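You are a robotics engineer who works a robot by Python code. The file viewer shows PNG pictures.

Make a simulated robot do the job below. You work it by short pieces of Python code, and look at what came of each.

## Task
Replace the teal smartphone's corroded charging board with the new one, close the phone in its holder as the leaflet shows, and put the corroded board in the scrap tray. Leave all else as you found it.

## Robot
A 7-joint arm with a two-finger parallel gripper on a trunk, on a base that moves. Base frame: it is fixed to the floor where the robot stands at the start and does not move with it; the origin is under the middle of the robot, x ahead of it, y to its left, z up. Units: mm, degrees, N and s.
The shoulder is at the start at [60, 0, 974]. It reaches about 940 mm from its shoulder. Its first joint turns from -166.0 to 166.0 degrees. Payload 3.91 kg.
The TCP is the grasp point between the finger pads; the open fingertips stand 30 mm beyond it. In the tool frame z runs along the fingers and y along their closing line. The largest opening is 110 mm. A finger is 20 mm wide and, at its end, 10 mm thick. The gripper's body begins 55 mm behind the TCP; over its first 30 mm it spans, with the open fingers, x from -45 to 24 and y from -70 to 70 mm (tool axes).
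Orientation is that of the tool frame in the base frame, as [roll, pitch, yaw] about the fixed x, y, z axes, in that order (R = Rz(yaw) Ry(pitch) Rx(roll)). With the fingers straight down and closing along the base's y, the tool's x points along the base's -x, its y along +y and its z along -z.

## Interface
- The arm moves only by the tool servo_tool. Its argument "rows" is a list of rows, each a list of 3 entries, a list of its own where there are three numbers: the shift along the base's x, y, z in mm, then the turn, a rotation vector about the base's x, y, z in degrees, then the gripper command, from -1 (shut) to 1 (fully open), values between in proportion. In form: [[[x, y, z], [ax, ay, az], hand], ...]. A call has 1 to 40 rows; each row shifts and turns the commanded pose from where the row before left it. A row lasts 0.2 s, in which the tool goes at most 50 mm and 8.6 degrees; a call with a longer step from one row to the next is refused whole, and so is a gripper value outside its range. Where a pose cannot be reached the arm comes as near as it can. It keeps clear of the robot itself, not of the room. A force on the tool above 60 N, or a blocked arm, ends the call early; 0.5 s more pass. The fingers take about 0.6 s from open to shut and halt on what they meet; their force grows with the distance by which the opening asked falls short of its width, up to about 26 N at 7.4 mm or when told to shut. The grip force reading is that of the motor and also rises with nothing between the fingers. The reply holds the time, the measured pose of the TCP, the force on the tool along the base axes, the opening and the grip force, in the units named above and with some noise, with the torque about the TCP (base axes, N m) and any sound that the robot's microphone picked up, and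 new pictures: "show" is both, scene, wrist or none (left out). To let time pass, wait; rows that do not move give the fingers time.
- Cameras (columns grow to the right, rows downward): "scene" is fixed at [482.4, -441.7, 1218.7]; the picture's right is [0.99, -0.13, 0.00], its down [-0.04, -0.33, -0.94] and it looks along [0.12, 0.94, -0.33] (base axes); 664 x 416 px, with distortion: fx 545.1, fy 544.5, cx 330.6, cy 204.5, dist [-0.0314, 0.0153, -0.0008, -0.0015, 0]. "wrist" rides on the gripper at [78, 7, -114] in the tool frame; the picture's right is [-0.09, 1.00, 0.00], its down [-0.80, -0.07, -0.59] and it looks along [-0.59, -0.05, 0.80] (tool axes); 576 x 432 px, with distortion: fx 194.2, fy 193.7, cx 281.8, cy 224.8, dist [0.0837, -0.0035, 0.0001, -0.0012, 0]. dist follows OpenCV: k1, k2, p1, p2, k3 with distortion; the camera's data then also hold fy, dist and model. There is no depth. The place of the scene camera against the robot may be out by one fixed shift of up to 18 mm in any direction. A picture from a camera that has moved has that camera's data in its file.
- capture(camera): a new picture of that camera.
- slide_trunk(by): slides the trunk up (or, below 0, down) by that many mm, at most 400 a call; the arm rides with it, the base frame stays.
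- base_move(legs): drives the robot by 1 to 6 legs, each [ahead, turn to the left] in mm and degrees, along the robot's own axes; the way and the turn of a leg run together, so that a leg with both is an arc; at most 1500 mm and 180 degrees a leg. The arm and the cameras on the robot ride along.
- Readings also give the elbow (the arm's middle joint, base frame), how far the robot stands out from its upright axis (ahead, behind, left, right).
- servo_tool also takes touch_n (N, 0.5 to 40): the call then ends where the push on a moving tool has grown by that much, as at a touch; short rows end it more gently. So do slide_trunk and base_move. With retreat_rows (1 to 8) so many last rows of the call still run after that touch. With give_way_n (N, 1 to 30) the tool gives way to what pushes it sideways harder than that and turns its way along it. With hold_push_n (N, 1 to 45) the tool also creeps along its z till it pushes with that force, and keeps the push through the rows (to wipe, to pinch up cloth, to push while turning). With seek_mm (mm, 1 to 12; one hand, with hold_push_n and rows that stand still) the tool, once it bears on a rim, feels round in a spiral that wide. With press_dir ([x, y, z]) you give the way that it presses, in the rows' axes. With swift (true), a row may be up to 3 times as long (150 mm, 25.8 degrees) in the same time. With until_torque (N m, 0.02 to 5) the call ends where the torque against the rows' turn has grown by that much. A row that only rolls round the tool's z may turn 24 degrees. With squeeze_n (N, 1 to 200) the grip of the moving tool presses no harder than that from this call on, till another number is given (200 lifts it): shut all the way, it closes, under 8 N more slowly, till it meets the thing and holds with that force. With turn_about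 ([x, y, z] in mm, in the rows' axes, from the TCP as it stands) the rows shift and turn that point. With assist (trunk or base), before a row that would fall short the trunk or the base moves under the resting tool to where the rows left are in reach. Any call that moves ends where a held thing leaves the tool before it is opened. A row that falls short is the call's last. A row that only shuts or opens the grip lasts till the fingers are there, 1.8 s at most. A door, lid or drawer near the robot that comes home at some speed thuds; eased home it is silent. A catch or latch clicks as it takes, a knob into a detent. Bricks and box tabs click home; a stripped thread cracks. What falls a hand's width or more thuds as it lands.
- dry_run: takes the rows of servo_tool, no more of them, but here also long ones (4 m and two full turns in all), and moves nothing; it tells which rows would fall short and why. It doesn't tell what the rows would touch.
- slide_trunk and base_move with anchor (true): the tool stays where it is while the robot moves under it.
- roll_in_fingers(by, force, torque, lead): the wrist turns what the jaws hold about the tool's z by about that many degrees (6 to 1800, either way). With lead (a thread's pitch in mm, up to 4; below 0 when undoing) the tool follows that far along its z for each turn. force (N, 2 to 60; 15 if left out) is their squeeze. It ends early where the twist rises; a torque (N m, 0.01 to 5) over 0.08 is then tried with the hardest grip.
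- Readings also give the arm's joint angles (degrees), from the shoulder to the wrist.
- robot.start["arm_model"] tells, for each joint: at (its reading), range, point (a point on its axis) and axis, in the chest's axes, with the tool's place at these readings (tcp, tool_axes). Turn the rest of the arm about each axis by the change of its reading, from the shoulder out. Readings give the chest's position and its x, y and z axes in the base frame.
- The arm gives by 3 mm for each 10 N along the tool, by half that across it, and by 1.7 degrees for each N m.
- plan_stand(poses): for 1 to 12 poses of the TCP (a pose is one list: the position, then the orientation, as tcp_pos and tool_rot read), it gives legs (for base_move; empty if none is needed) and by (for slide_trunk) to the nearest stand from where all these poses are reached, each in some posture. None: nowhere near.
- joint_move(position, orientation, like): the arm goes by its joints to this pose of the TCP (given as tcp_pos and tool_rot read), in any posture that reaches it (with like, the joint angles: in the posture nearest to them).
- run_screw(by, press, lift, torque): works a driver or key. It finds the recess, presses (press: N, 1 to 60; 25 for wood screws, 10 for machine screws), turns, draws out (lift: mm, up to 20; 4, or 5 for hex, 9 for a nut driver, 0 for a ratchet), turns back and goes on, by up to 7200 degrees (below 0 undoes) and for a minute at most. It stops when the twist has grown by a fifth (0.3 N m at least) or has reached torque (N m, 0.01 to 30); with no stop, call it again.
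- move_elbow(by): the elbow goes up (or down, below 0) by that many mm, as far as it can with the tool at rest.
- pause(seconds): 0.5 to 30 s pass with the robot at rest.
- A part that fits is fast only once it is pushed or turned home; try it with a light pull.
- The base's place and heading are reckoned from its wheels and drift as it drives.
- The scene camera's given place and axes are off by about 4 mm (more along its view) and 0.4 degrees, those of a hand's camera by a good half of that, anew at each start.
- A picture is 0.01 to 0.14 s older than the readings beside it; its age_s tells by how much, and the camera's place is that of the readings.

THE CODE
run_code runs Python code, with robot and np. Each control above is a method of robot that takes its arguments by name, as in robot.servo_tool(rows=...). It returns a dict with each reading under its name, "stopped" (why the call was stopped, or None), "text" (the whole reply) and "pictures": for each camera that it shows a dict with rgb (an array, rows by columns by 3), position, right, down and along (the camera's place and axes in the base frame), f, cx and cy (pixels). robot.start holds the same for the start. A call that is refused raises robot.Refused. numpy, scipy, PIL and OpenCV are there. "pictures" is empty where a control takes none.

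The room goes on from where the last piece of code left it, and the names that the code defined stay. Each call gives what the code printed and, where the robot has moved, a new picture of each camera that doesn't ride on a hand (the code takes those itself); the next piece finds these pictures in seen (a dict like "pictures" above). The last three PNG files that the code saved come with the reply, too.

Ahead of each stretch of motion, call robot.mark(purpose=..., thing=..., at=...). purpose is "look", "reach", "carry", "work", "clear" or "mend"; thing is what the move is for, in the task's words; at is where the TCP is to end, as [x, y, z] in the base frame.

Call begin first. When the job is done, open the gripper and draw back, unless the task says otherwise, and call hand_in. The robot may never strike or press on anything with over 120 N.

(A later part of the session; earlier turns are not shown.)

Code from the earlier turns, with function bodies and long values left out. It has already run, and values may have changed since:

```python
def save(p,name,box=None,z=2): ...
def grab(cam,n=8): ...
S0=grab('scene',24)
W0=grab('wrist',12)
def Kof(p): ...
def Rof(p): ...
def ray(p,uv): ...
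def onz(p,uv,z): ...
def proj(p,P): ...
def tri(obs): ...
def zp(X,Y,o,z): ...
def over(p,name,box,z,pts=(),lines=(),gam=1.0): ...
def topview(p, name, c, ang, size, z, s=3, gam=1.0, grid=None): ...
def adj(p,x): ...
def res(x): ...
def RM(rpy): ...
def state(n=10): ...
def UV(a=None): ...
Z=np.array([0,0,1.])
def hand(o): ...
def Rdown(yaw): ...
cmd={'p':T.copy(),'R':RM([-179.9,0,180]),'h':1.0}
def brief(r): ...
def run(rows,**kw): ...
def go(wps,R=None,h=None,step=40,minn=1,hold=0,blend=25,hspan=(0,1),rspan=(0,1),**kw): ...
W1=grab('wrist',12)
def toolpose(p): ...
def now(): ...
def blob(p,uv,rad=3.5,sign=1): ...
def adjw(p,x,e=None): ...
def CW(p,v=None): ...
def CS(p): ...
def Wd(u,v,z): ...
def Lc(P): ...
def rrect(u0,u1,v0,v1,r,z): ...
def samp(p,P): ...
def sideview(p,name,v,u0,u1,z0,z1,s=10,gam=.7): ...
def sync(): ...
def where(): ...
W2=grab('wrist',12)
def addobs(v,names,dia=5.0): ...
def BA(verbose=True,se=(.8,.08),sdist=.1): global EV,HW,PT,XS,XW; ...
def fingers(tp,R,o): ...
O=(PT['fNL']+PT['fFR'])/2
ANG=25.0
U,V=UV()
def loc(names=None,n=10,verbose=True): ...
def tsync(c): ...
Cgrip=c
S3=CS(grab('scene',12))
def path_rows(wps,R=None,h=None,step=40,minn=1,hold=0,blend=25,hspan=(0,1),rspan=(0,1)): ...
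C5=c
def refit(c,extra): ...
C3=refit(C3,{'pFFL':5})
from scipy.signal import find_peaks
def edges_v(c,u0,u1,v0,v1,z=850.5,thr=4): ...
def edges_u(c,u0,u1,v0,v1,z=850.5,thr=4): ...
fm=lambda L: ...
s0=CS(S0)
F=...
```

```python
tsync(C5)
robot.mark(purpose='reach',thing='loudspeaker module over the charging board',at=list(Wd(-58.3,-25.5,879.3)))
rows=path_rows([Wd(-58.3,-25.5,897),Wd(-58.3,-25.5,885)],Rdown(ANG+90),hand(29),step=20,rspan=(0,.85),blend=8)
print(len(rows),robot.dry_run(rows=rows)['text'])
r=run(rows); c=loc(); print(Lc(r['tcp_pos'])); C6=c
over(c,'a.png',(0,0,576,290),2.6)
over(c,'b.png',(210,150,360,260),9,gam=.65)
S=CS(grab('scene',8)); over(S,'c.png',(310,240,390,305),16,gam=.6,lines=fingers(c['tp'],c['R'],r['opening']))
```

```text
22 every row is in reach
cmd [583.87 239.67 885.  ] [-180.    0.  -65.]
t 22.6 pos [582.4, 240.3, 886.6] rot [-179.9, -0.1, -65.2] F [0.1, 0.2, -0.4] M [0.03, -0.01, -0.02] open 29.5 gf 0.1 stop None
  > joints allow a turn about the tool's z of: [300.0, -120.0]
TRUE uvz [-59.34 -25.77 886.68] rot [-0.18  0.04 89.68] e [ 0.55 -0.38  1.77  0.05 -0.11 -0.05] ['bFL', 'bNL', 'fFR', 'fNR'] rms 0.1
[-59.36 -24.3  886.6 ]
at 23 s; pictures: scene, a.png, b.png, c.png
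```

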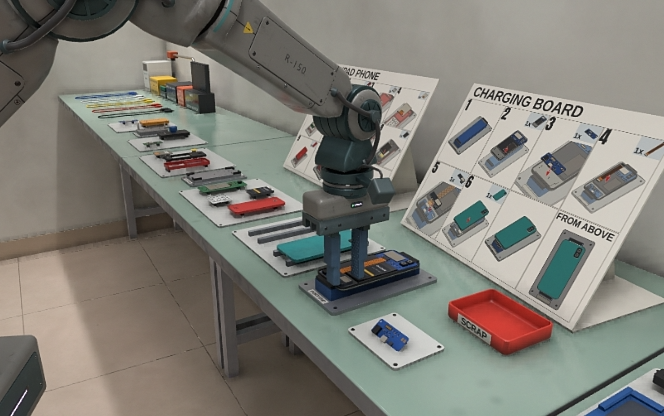

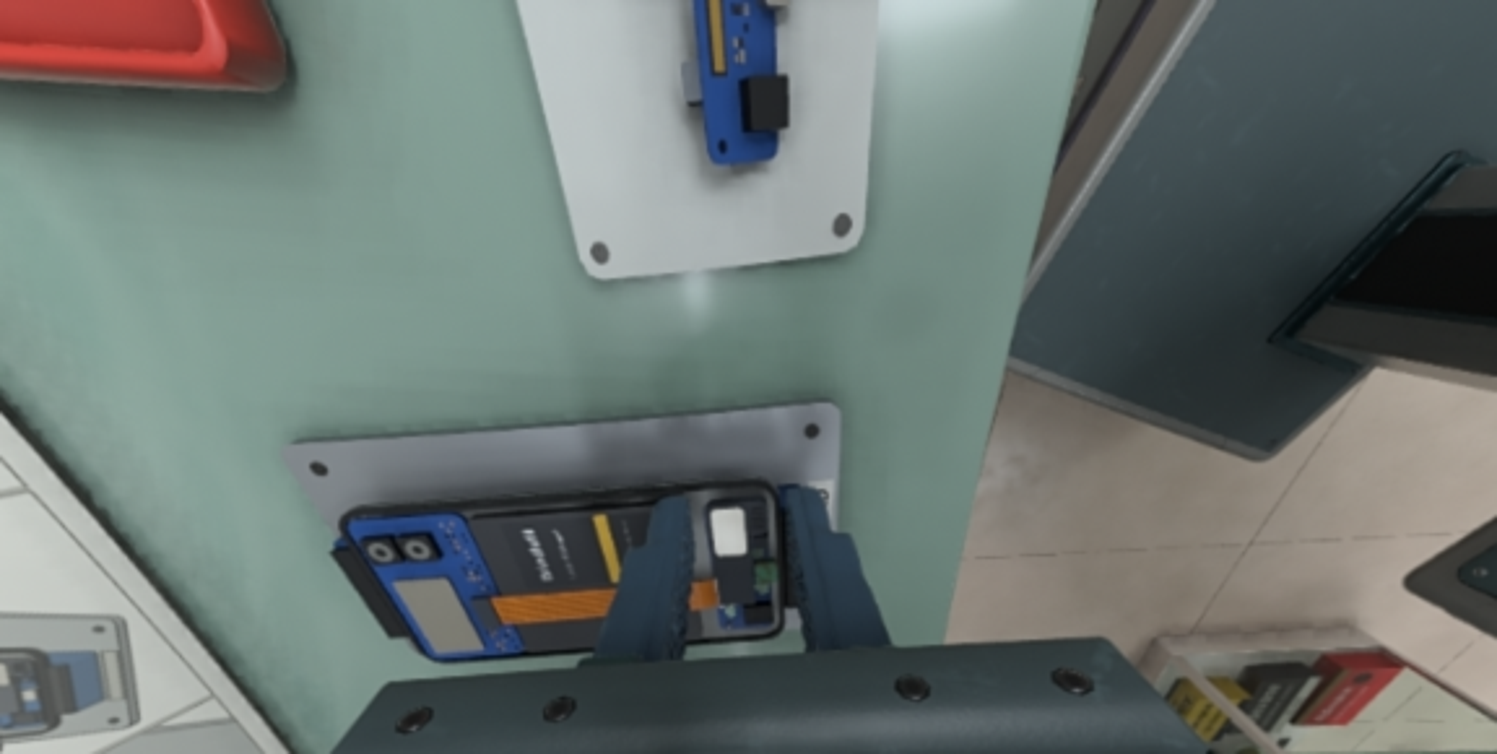

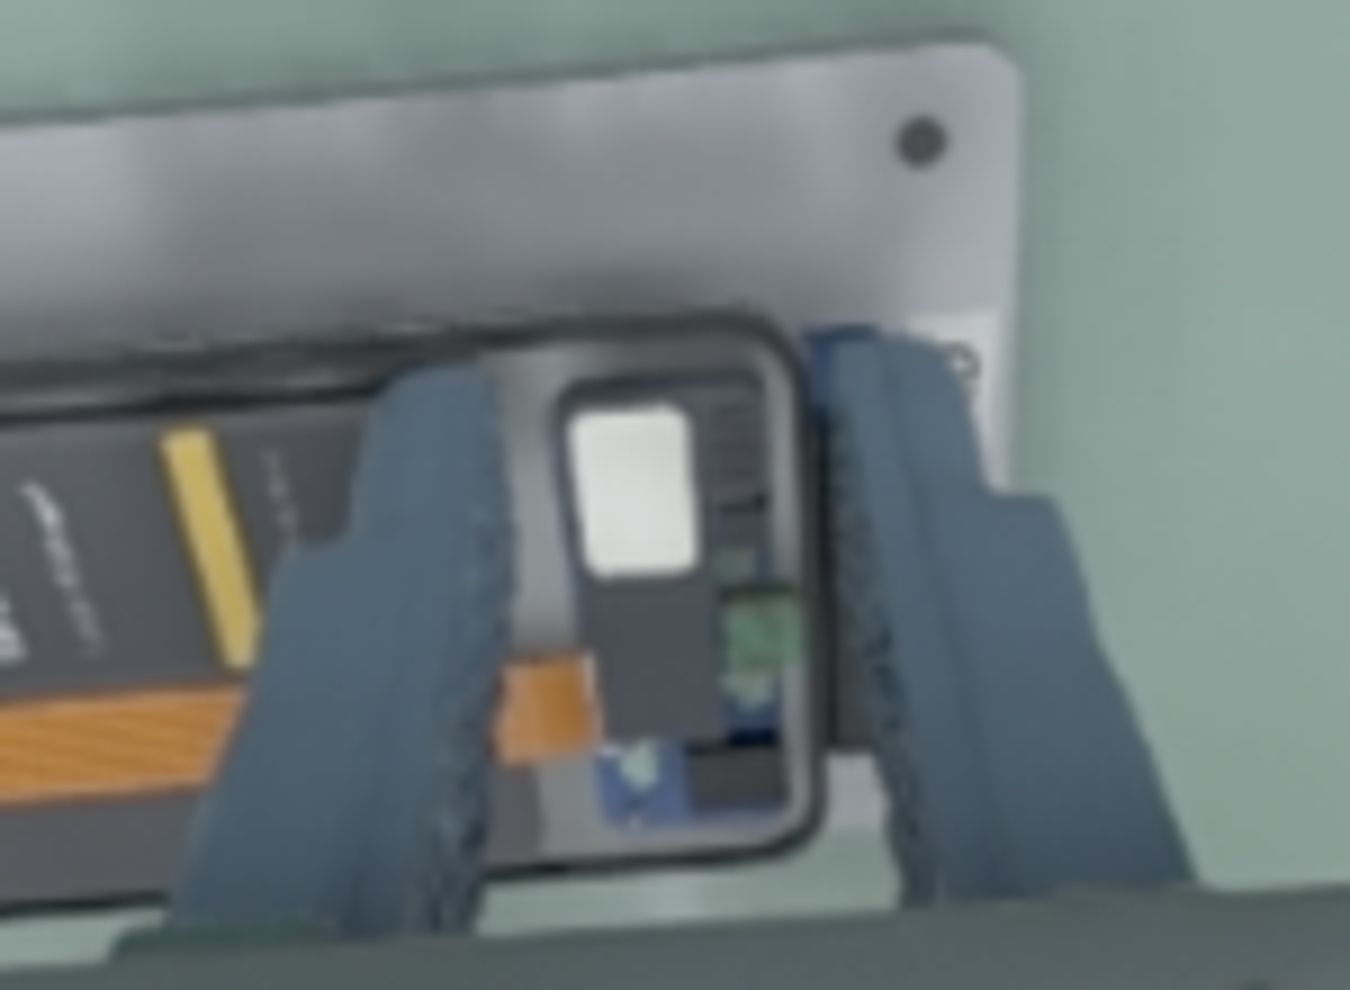

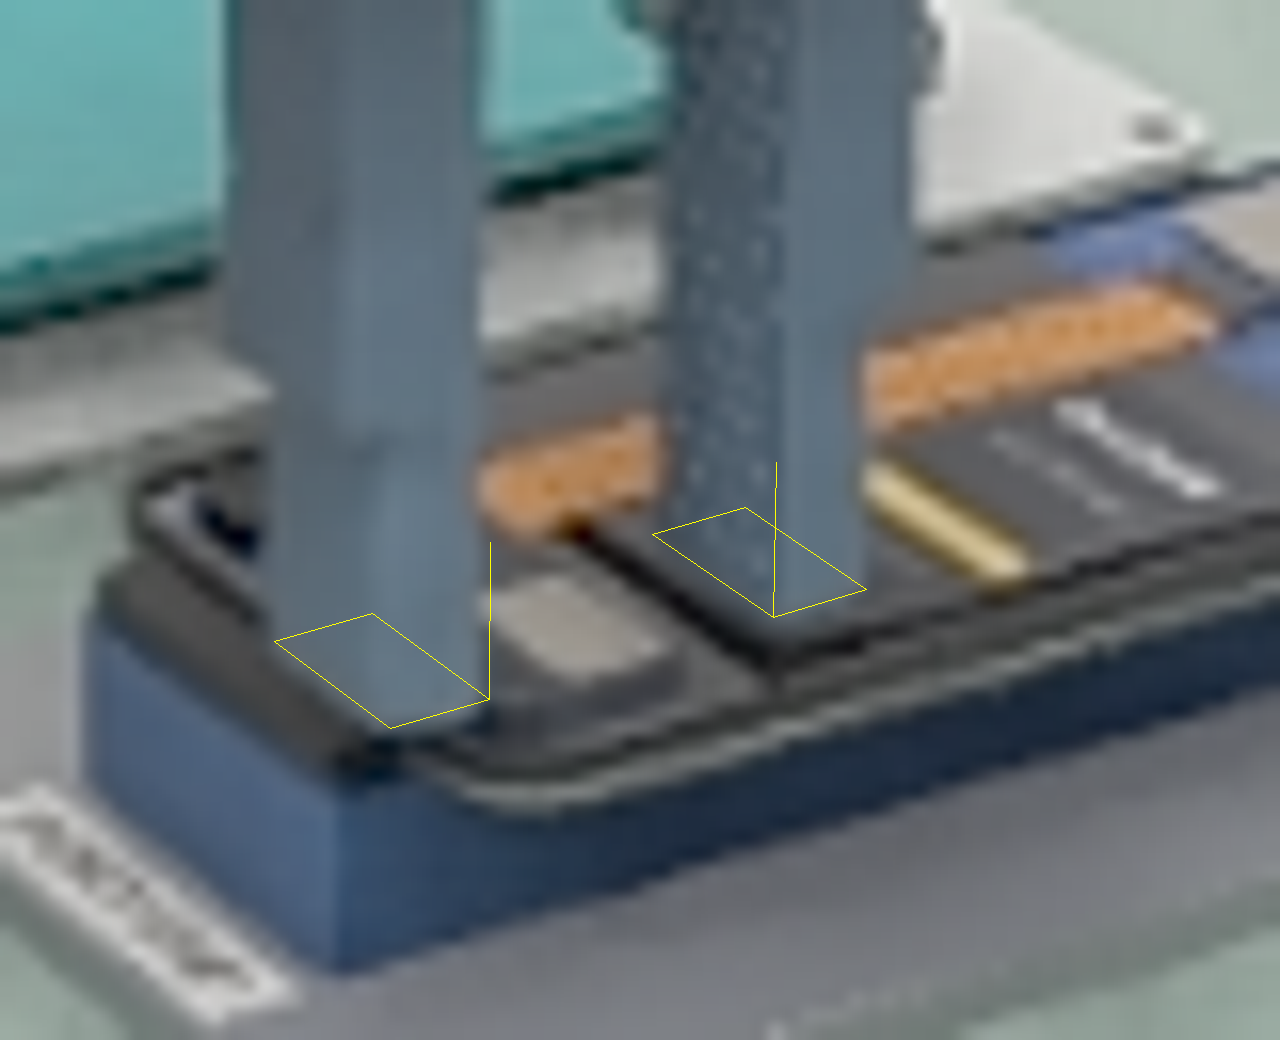

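```python
tsync(c)
r=go([Wd(-58.4,-25.5,883),Wd(-58.4,-25.5,877.5)],Rdown(ANG+90),step=1.0,blend=2,touch_n=2.0); c=loc(); print(Lc(r['tcp_pos'])); C7=c
r=robot.pause(seconds=.6);brief(r)
over(c,'b.png',(210,150,360,260),9,gam=.65,lines=fingers(c['tp'],c['R'],r['opening']))
```

```text
cmd [583.78 239.62 877.5 ] [180.   0. -65.]
t 24.9 pos [582.4, 239.1, 880.7] rot [179.9, 0.0, -64.8] F [0.3, -0.2, 0.4] M [0.01, 0.0, -0.03] open 29.4 gf 0.1 stop stopped in row 9: the force on the tool changed by as much as was asked; the commanded pose now lies on the row's line, as far along as the tool got
  > joints allow a turn about the tool's z of: [300.0, -120.0]
  > stopped in row 9: the force on the tool changed by as much as was asked; the commanded pose now lies on the row's line, as far along as the tool got
TRUE uvz [-58.42 -26.92 881.7 ] rot [-0.06 -0.02 90.16] e [ 0.71 -1.01  1.23  0.03 -0.09 -0.05] ['bFL', 'bNL', 'fFR', 'fNR'] rms 0.12
[-59.87 -25.39 880.7 ]
t 25.5 pos [582.4, 239.1, 880.7] rot [179.9, 0.0, -64.8] F [-0.3, 0.9, 0.6] M [-0.01, 0.0, 0.01] open 29.4 gf 0.0 stop None
  > mean force: [-0.45, -0.42, 0.71]
at 26 s; pictures: scene, b.png
```

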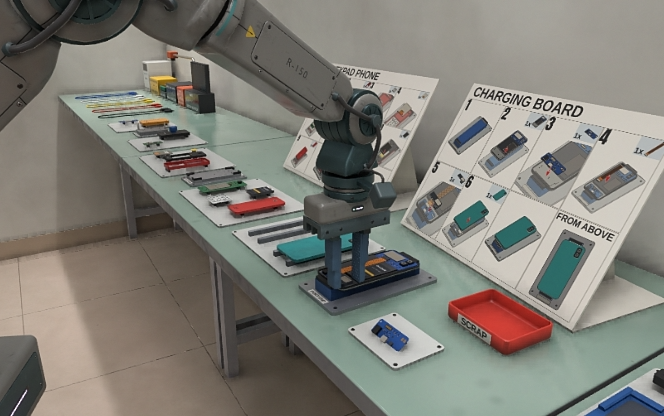

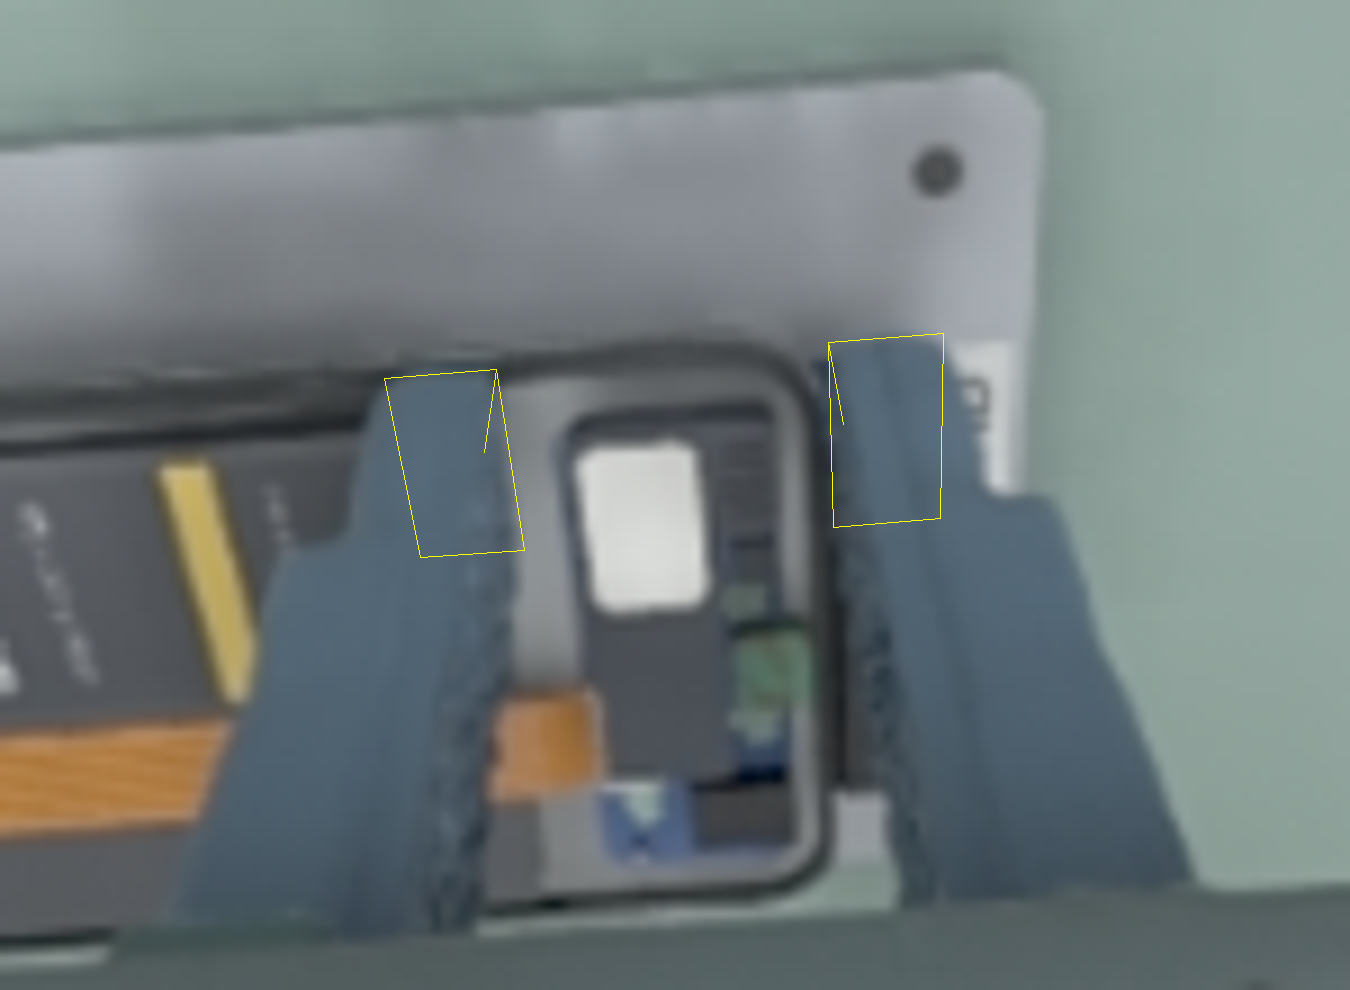

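```python
tsync(c)
r=go([Wd(-58.4,-26,877.5)],step=.8,touch_n=4.0,hold=3); c=loc(); print(Lc(r['tcp_pos'])); C8=c
```

```text
cmd [583.99 239.17 877.5 ] [-179.95   -0.03  -64.84]
t 26.8 pos [582.6, 239.2, 880.7] rot [179.9, 0.0, -64.8] F [0.0, 0.1, 1.0] M [0.03, 0.01, -0.02] open 29.5 gf 0.0 stop stopped in row 4: the force on the tool changed by as much as was asked; the commanded pose now lies on the row's line, as far along as the tool got
  > joints allow a turn about the tool's z of: [300.0, -120.0]
  > stopped in row 4: the force on the tool changed by as much as was asked; the commanded pose now lies on the row's line, as far along as the tool got
TRUE uvz [-58.15 -26.83 881.67] rot [-0.08 -0.02 90.16] e [ 0.77 -1.02  1.21  0.03 -0.09 -0.05] ['bFL', 'bNL', 'fFR', 'fNR'] rms 0.11
[-59.65 -25.39 880.7 ]
at 27 s; pictures: scene
```

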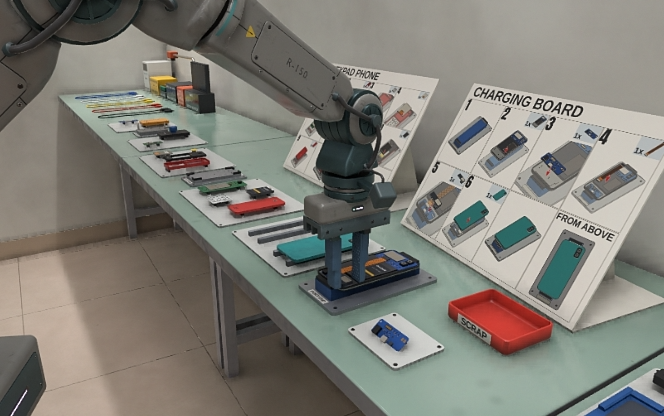

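```python
def toolcam(w):
    q=adjw(w,XW); q['tp'],q['R']=toolpose(w); return q
def tedge(q,axis,a0,a1,b0,b1,z=30,thr=4):
    a=np.arange(a0,a1,.05);b=np.arange(b0,b1,.25); A,B=np.meshgrid(a,b)
    L=np.stack([A,B,0*A+z] if axis=='x' else [B,A,0*A+z],-1); P=q['tp']+L@q['R'].T
    s=samp(q,P).mean(0); g=np.gradient(s,.05,axis=0); m=np.linalg.norm(g,axis=1)/1.7
    return [(a[i],int(np.sign(g[i].sum())*m[i])) for i in find_peaks(m,height=thr,prominence=thr/2)[0]]
fm=lambda L:' '.join('%.2f(%d)'%x for x in L)
for w,o in[(W0,110.1),(W1,96.1),(W2,84.1),(C5['raw'],70.5),(C6['raw'],29.5),(C8['raw'],29.5)]:
    q=toolcam(w)
    print(o,'|',fm(tedge(q,'y',-o/2-3,-o/2+3,-6,7)),'|',fm(tedge(q,'y',o/2-3,o/2+3,-6,7)),'| x:',fm(tedge(q,'x',6,14,-o/2-4,-o/2-1.5)),'/',fm(tedge(q,'x',6,14,o/2+1.5,o/2+4)),'/',fm(tedge(q,'x',6,14,-o/2-7,-o/2-5)),'/',fm(tedge(q,'x',6,14,o/2+5,o/2+7)))
S=CS(grab('scene',8)); over(S,'c.png',(310,240,390,305),16,gam=.6,lines=fingers(c['tp']-2.5*Z,c['R'],r['opening']))
```

```text
110.1 | -55.20(62) | 53.75(5) 55.20(-66) 56.90(7) | x: 7.50(-9) 9.40(96) 10.75(-12) / 9.60(20) / 7.70(-9) 9.60(88) 11.05(-6) / 9.75(15)
96.1 | -50.15(-7) -48.30(78) | 48.20(-48) 49.75(4) | x: 9.75(67) 11.05(-10) / 7.70(-6) 9.50(95) 10.75(-6) / 9.80(67) 11.25(-7) / 8.10(-7) 9.85(88) 11.15(-11)
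84.1 | -44.15(-7) -42.35(51) -40.80(-4) | 42.30(-24) 43.85(6) | x: 9.50(41) / 7.65(-5) 9.35(41) / 9.70(53) / 8.10(-5) 9.80(52)
70.5 | -35.70(54) -32.90(28) | 33.00(-23) 34.70(53) 35.90(-24) | x: 9.50(41) / 9.30(41) / 9.75(44) / 7.95(-5) 9.65(62)
29.5 | -15.05(26) | 13.45(-7) 14.60(19) | x: 10.25(-21) / 9.40(-22) 11.05(54) 12.20(-5) / 10.00(-27) 13.45(36) / 9.85(35)
29.5 | -15.00(25) | 12.35(-30) 14.60(11) | x: 9.55(-24) 10.70(38) 11.65(-17) 12.55(19) / 9.55(14) / 9.80(-20) 11.00(26) 11.95(-5) 12.85(6) / 9.80(24)
at 27 s; pictures: c.png
```

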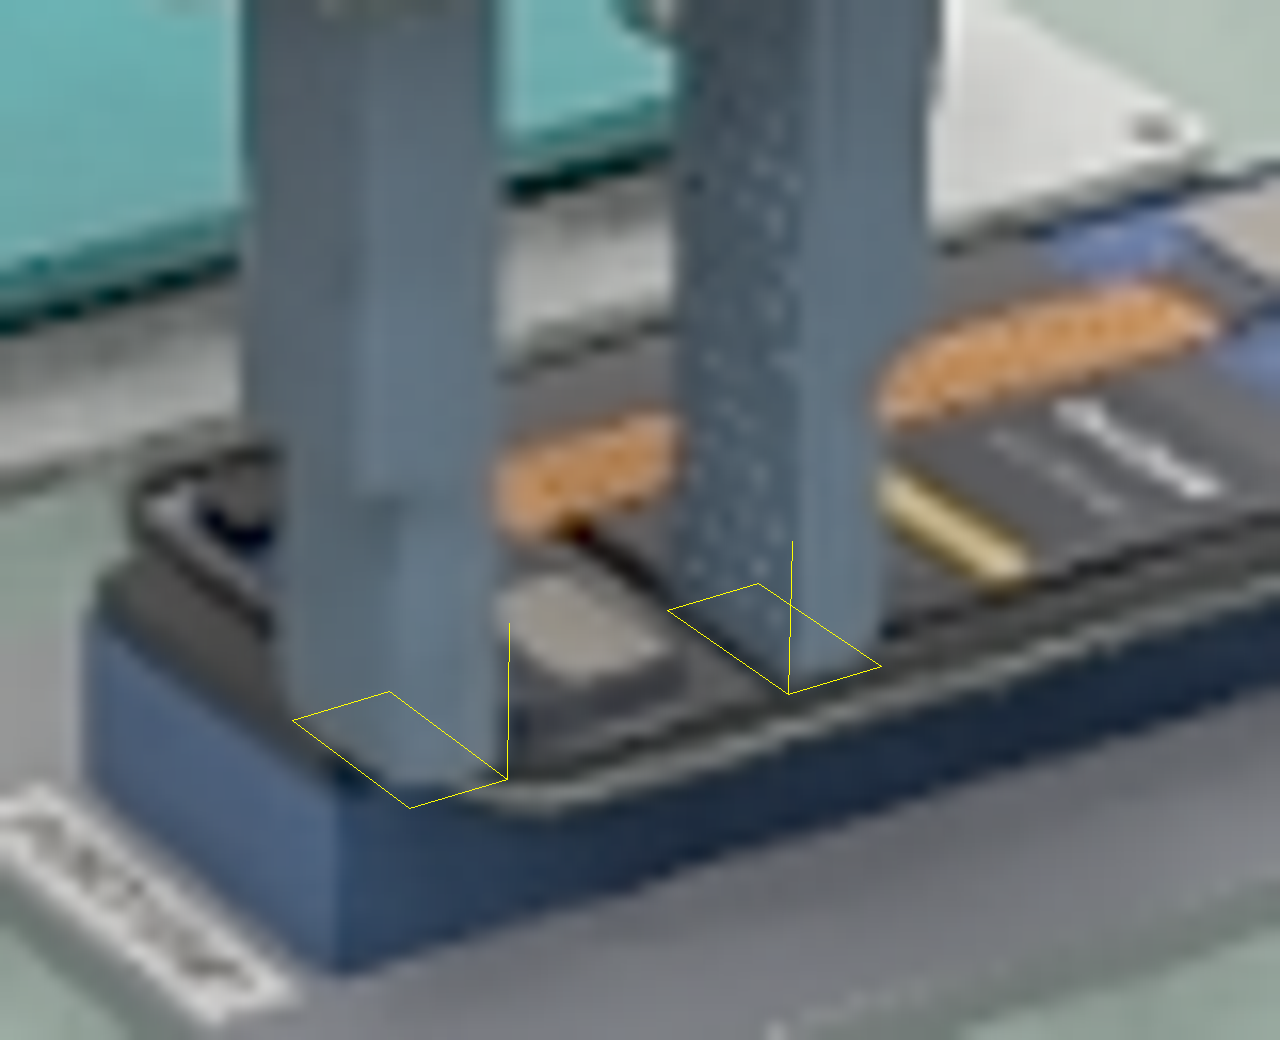

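```python
tsync(c)
r=run([[[0,0,-.8],[0,0,0],cmd['h']]]+[[[0,0,0],[0,0,0],cmd['h']]]*3)
r=run([[[0,0,0],[0,0,0],hand(13)]]*4); c=loc(); print(Lc(r['tcp_pos'])); C9=c
over(c,'b.png',(210,150,360,260),9,gam=.65)
S=CS(grab('scene',8)); over(S,'c.png',(310,240,390,305),16,gam=.6)
```

```text
cmd [584.56 238.53 880.87] [-179.94   -0.04  -64.84]
t 27.6 pos [582.6, 239.2, 880.6] rot [-180.0, 0.0, -64.8] F [-0.3, -0.2, 2.0] M [0.03, -0.04, 0.02] open 29.4 gf 0.1 stop None
  > mean force: [-0.32, -0.36, 2.62]
  > joints allow a turn about the tool's z of: [300.0, -120.0]
cmd [584.56 238.53 880.87] [-179.94   -0.04  -64.84]
t 28.8 pos [582.3, 239.1, 880.6] rot [-179.9, 0.0, -65.0] F [-1.2, -2.2, 2.5] M [-0.05, 0.03, -0.04] open 19.3 gf 20.5 stop None
  > mean force: [-1.02, -1.51, 3.04]
  > joints allow a turn about the tool's z of: [300.0, -120.0]
TRUE uvz [-58.58 -26.75 881.47] rot [-0.3  -0.1  89.97] e [ 0.81 -1.03  0.61  0.02 -0.07 -0.02] ['bFL', 'bNL', 'fFR', 'fNR'] rms 0.1
[-59.96 -25.35 880.6 ]
at 29 s; pictures: scene, b.png, c.png
```

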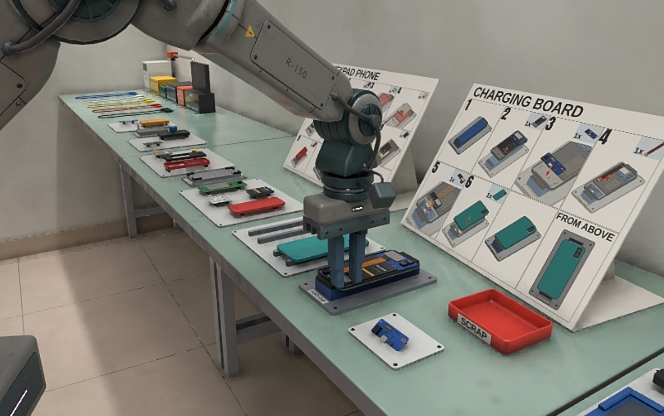

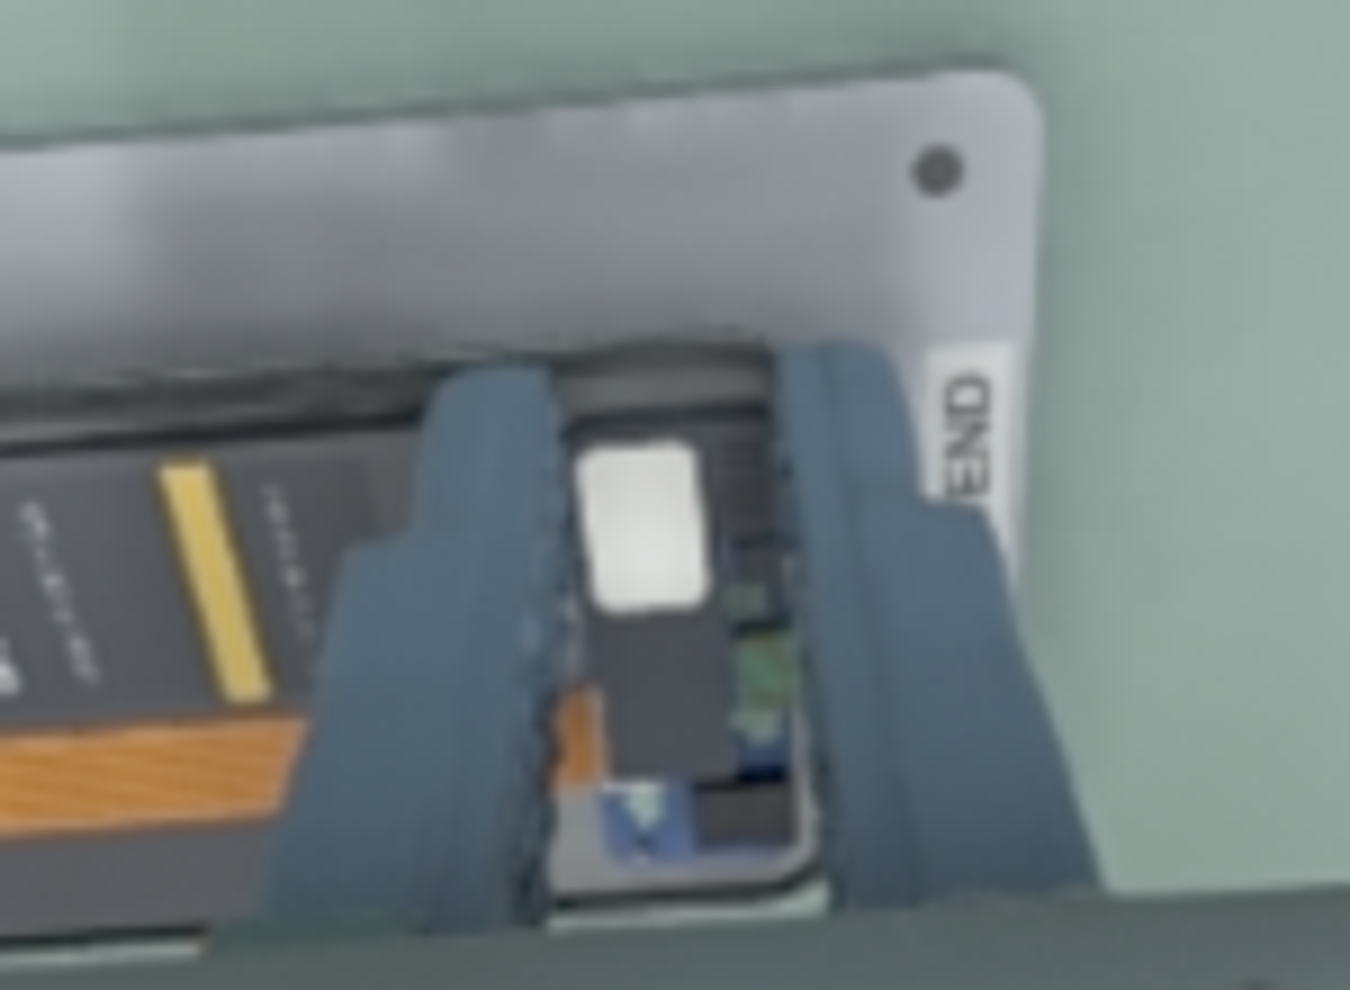

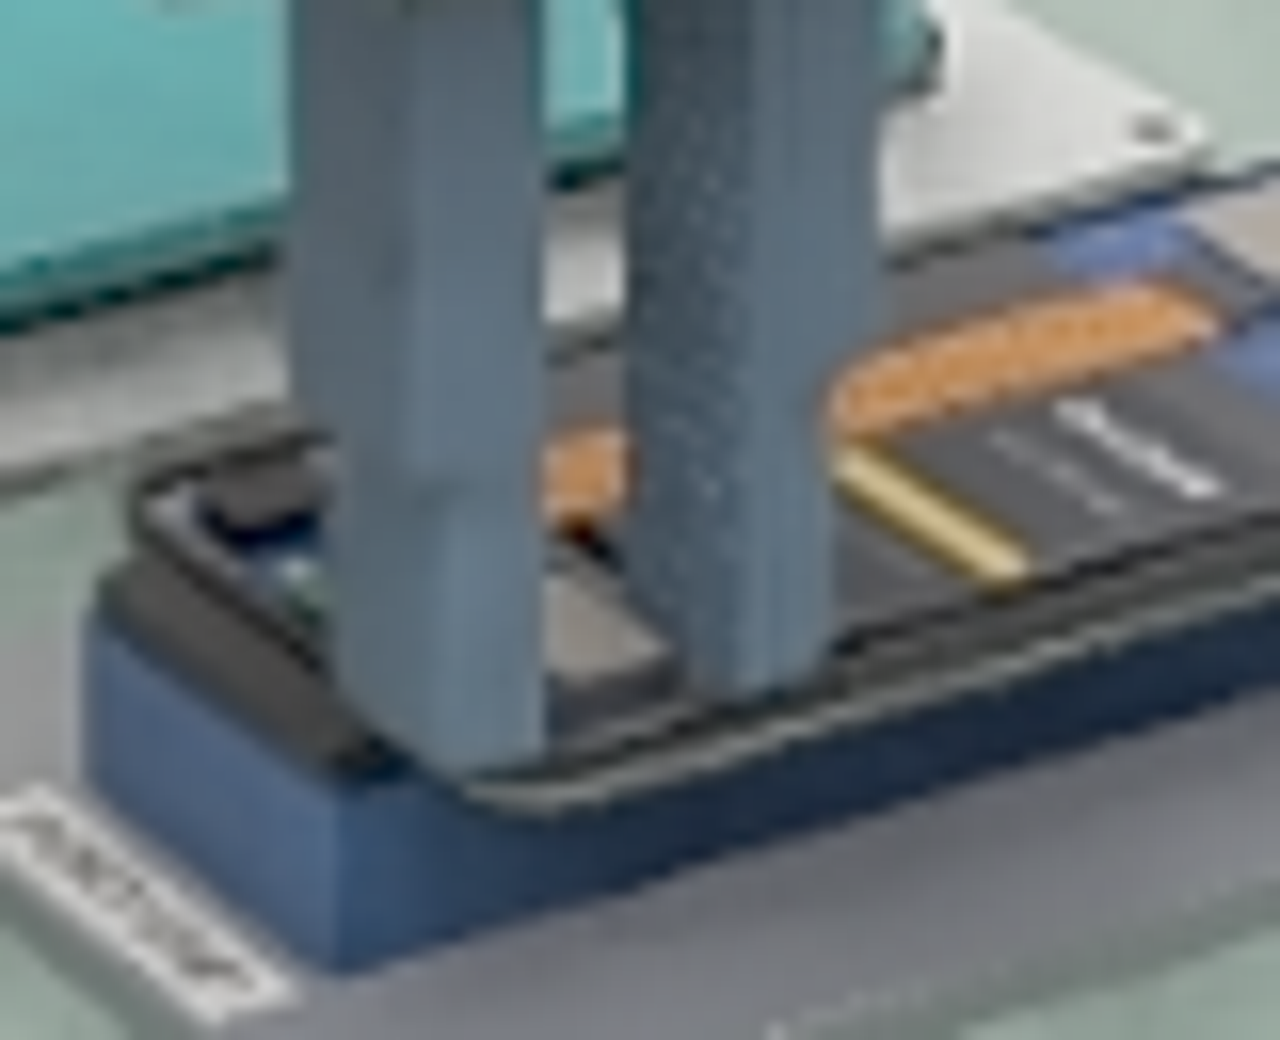

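```python
Cspk=C9; TIP=32.3
robot.mark(purpose='work',thing='loudspeaker module',at=list(Wd(-58.6,-26.8,894)))
tsync(c)
r=go([c['tp']+[0,0,12]],h=hand(10),step=1.5); c=loc(); print(Lc(r['tcp_pos'])); C10=c
over(c,'b.png',(210,150,360,260),9,gam=.65)
S=CS(grab('scene',8)); over(S,'c.png',(310,240,390,305),16,gam=.6)
```

```text
cmd [584.15 238.42 893.47] [-179.74   -0.13  -65.03]
t 30.6 pos [583.4, 240.8, 892.8] rot [-179.8, 0.1, -64.9] F [0.1, 0.2, -0.2] M [-0.04, -0.01, -0.01] open 19.3 gf 20.3 stop None
  > joints allow a turn about the tool's z of: [300.0, -120.0]
  > heard: pop
TRUE uvz [-58.12 -26.58 892.04] rot [-0.18 -0.22 90.11] e [ 1.12 -1.69  0.56  0.02 -0.07 -0.06] ['bFL', 'bNL', 'fFR', 'fNR'] rms 0.1
[-58.25 -24.27 892.8 ]
at 31 s; pictures: scene, b.png, c.png
```

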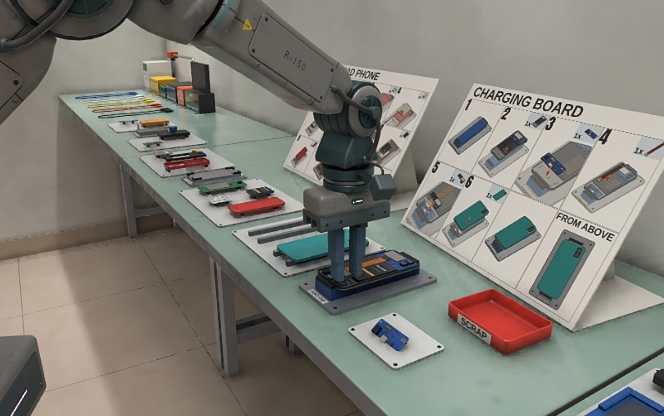

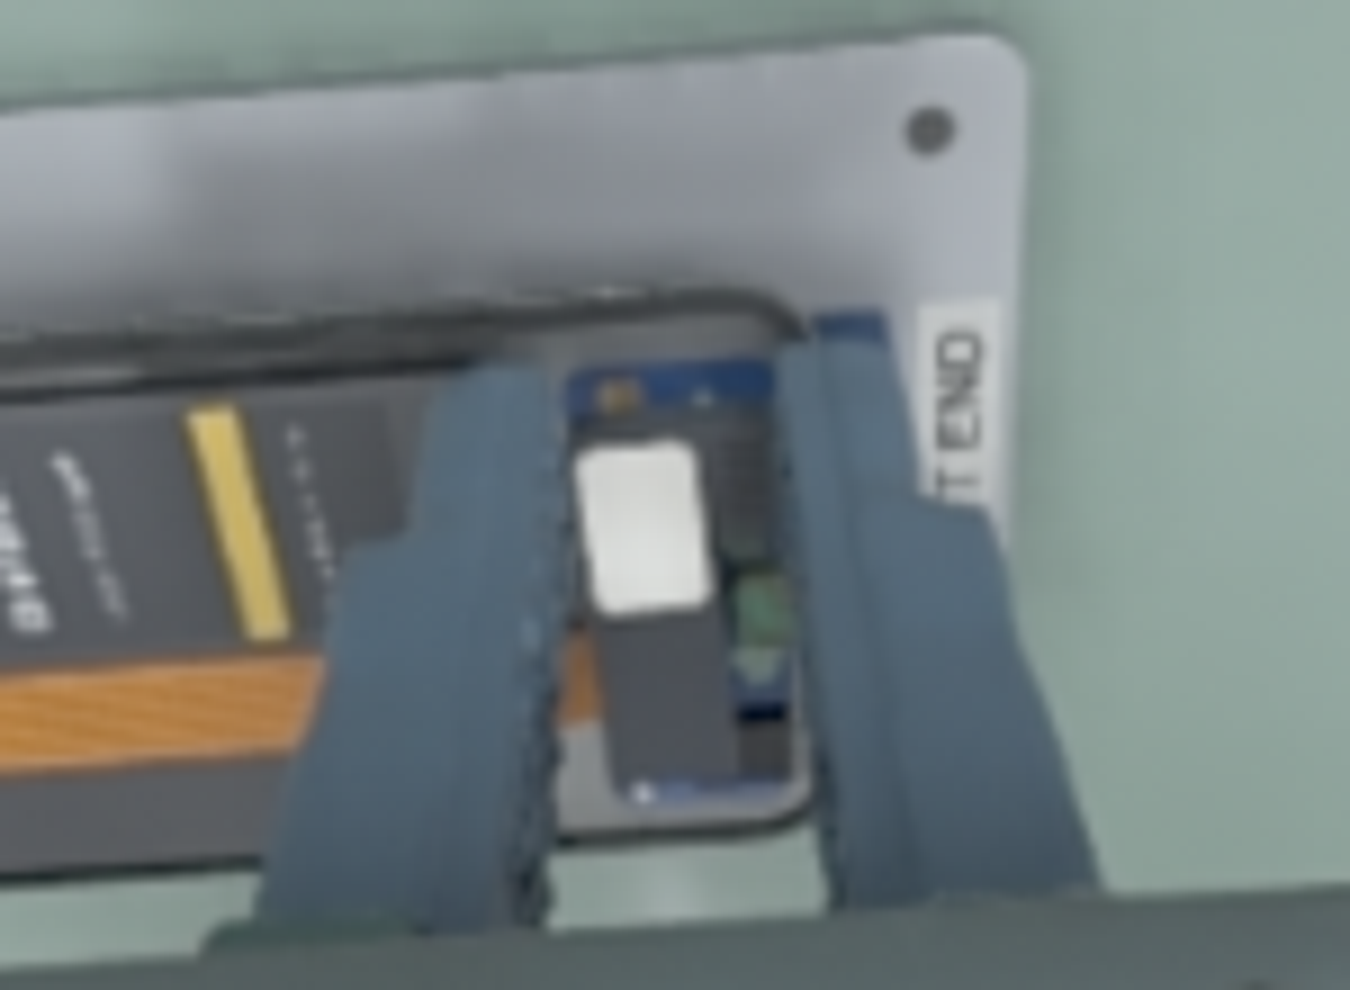

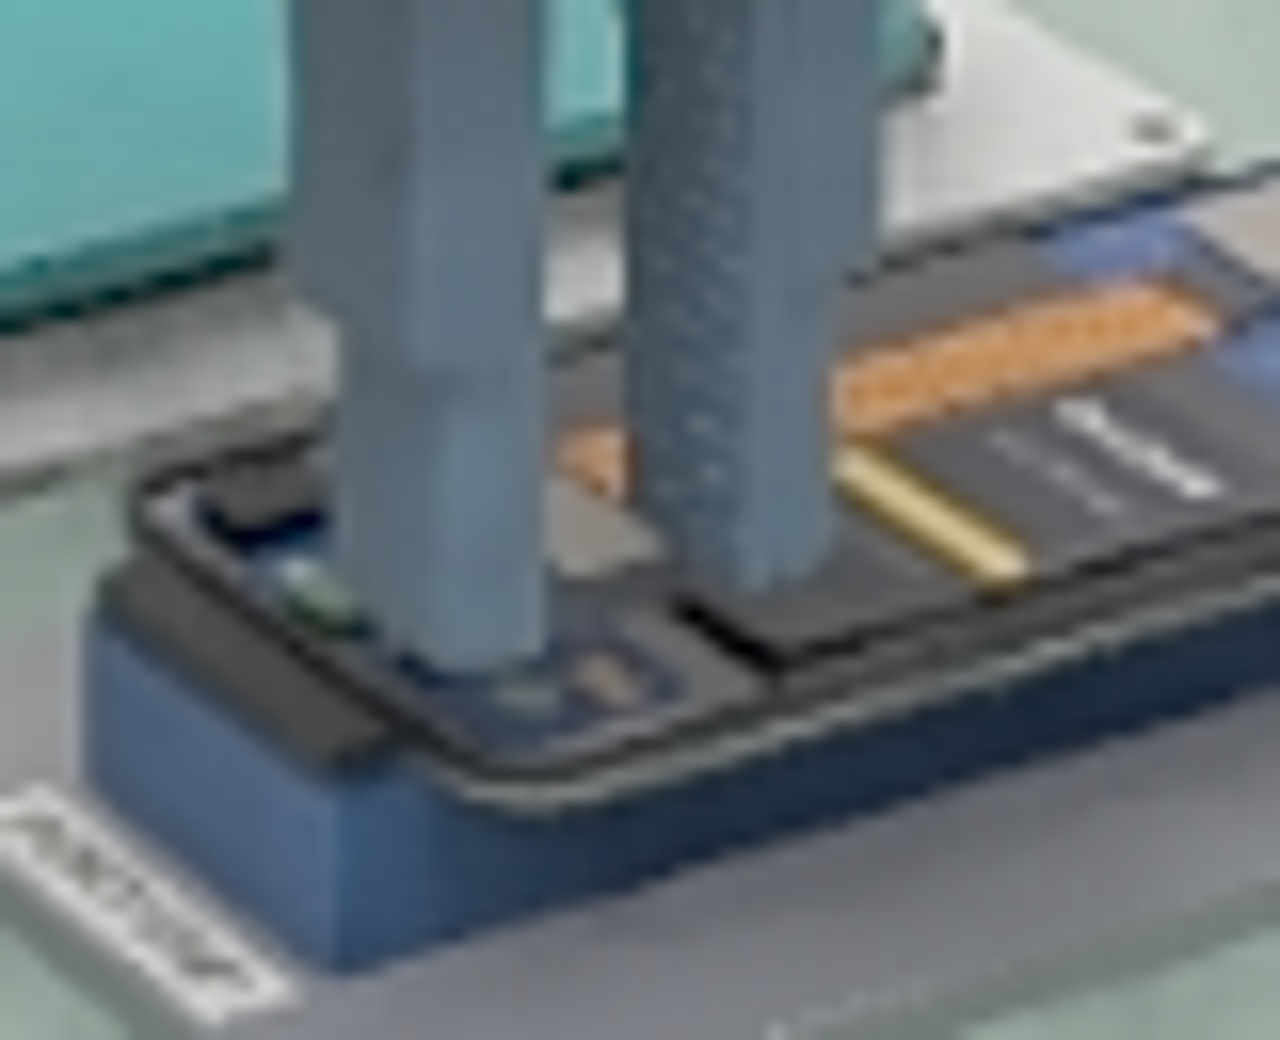

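```python
robot.mark(purpose='carry',thing='loudspeaker module',at=list(Wd(12,-100,855)))
tsync(c)
r=go([Wd(-56,-29,899),Wd(12,-100,899),Wd(12,-100,861)],Rdown(ANG+90),step=28,blend=20)
r=go([Wd(12,-100,852)],step=1.2,touch_n=3); c=loc(); print(Lc(r['tcp_pos'])); C11=c
over(c,'a.png',(0,0,576,290),2.6)
over(c,'b.png',(210,150,360,260),9,gam=.65)
S11=CS(grab('scene',12)); over(S11,'c.png',(310,240,390,305),16,gam=.6)
```

```text
cmd [679.07 201.86 861.  ] [-180.    0.  -65.]
t 32.8 pos [678.6, 201.7, 861.5] rot [179.9, 0.1, -64.9] F [0.7, -0.5, -0.5] M [-0.04, -0.01, -0.03] open 19.3 gf 20.2 stop None
  > joints allow a turn about the tool's z of: [290.0, -100.0]
cmd [679.07 201.86 852.  ] [-180.    0.  -65.]
t 34.7 pos [677.6, 202.6, 852.3] rot [179.9, 0.1, -64.9] F [-0.5, 0.3, 1.4] M [-0.03, -0.01, -0.01] open 19.3 gf 21.0 stop None
  > joints allow a turn about the tool's z of: [290.0, -100.0]
TRUE uvz [ 11.7  -99.91 853.22] rot [ 0.23 -0.04 90.06] e [-1.13 -1.26 -0.36  0.02  0.04  0.04] ['bFL', 'bFR', 'bNL', 'bNR'] rms 0.07
[ 10.98 -98.71 852.3 ]
at 35 s; pictures: scene, a.png, b.png, c.png
```

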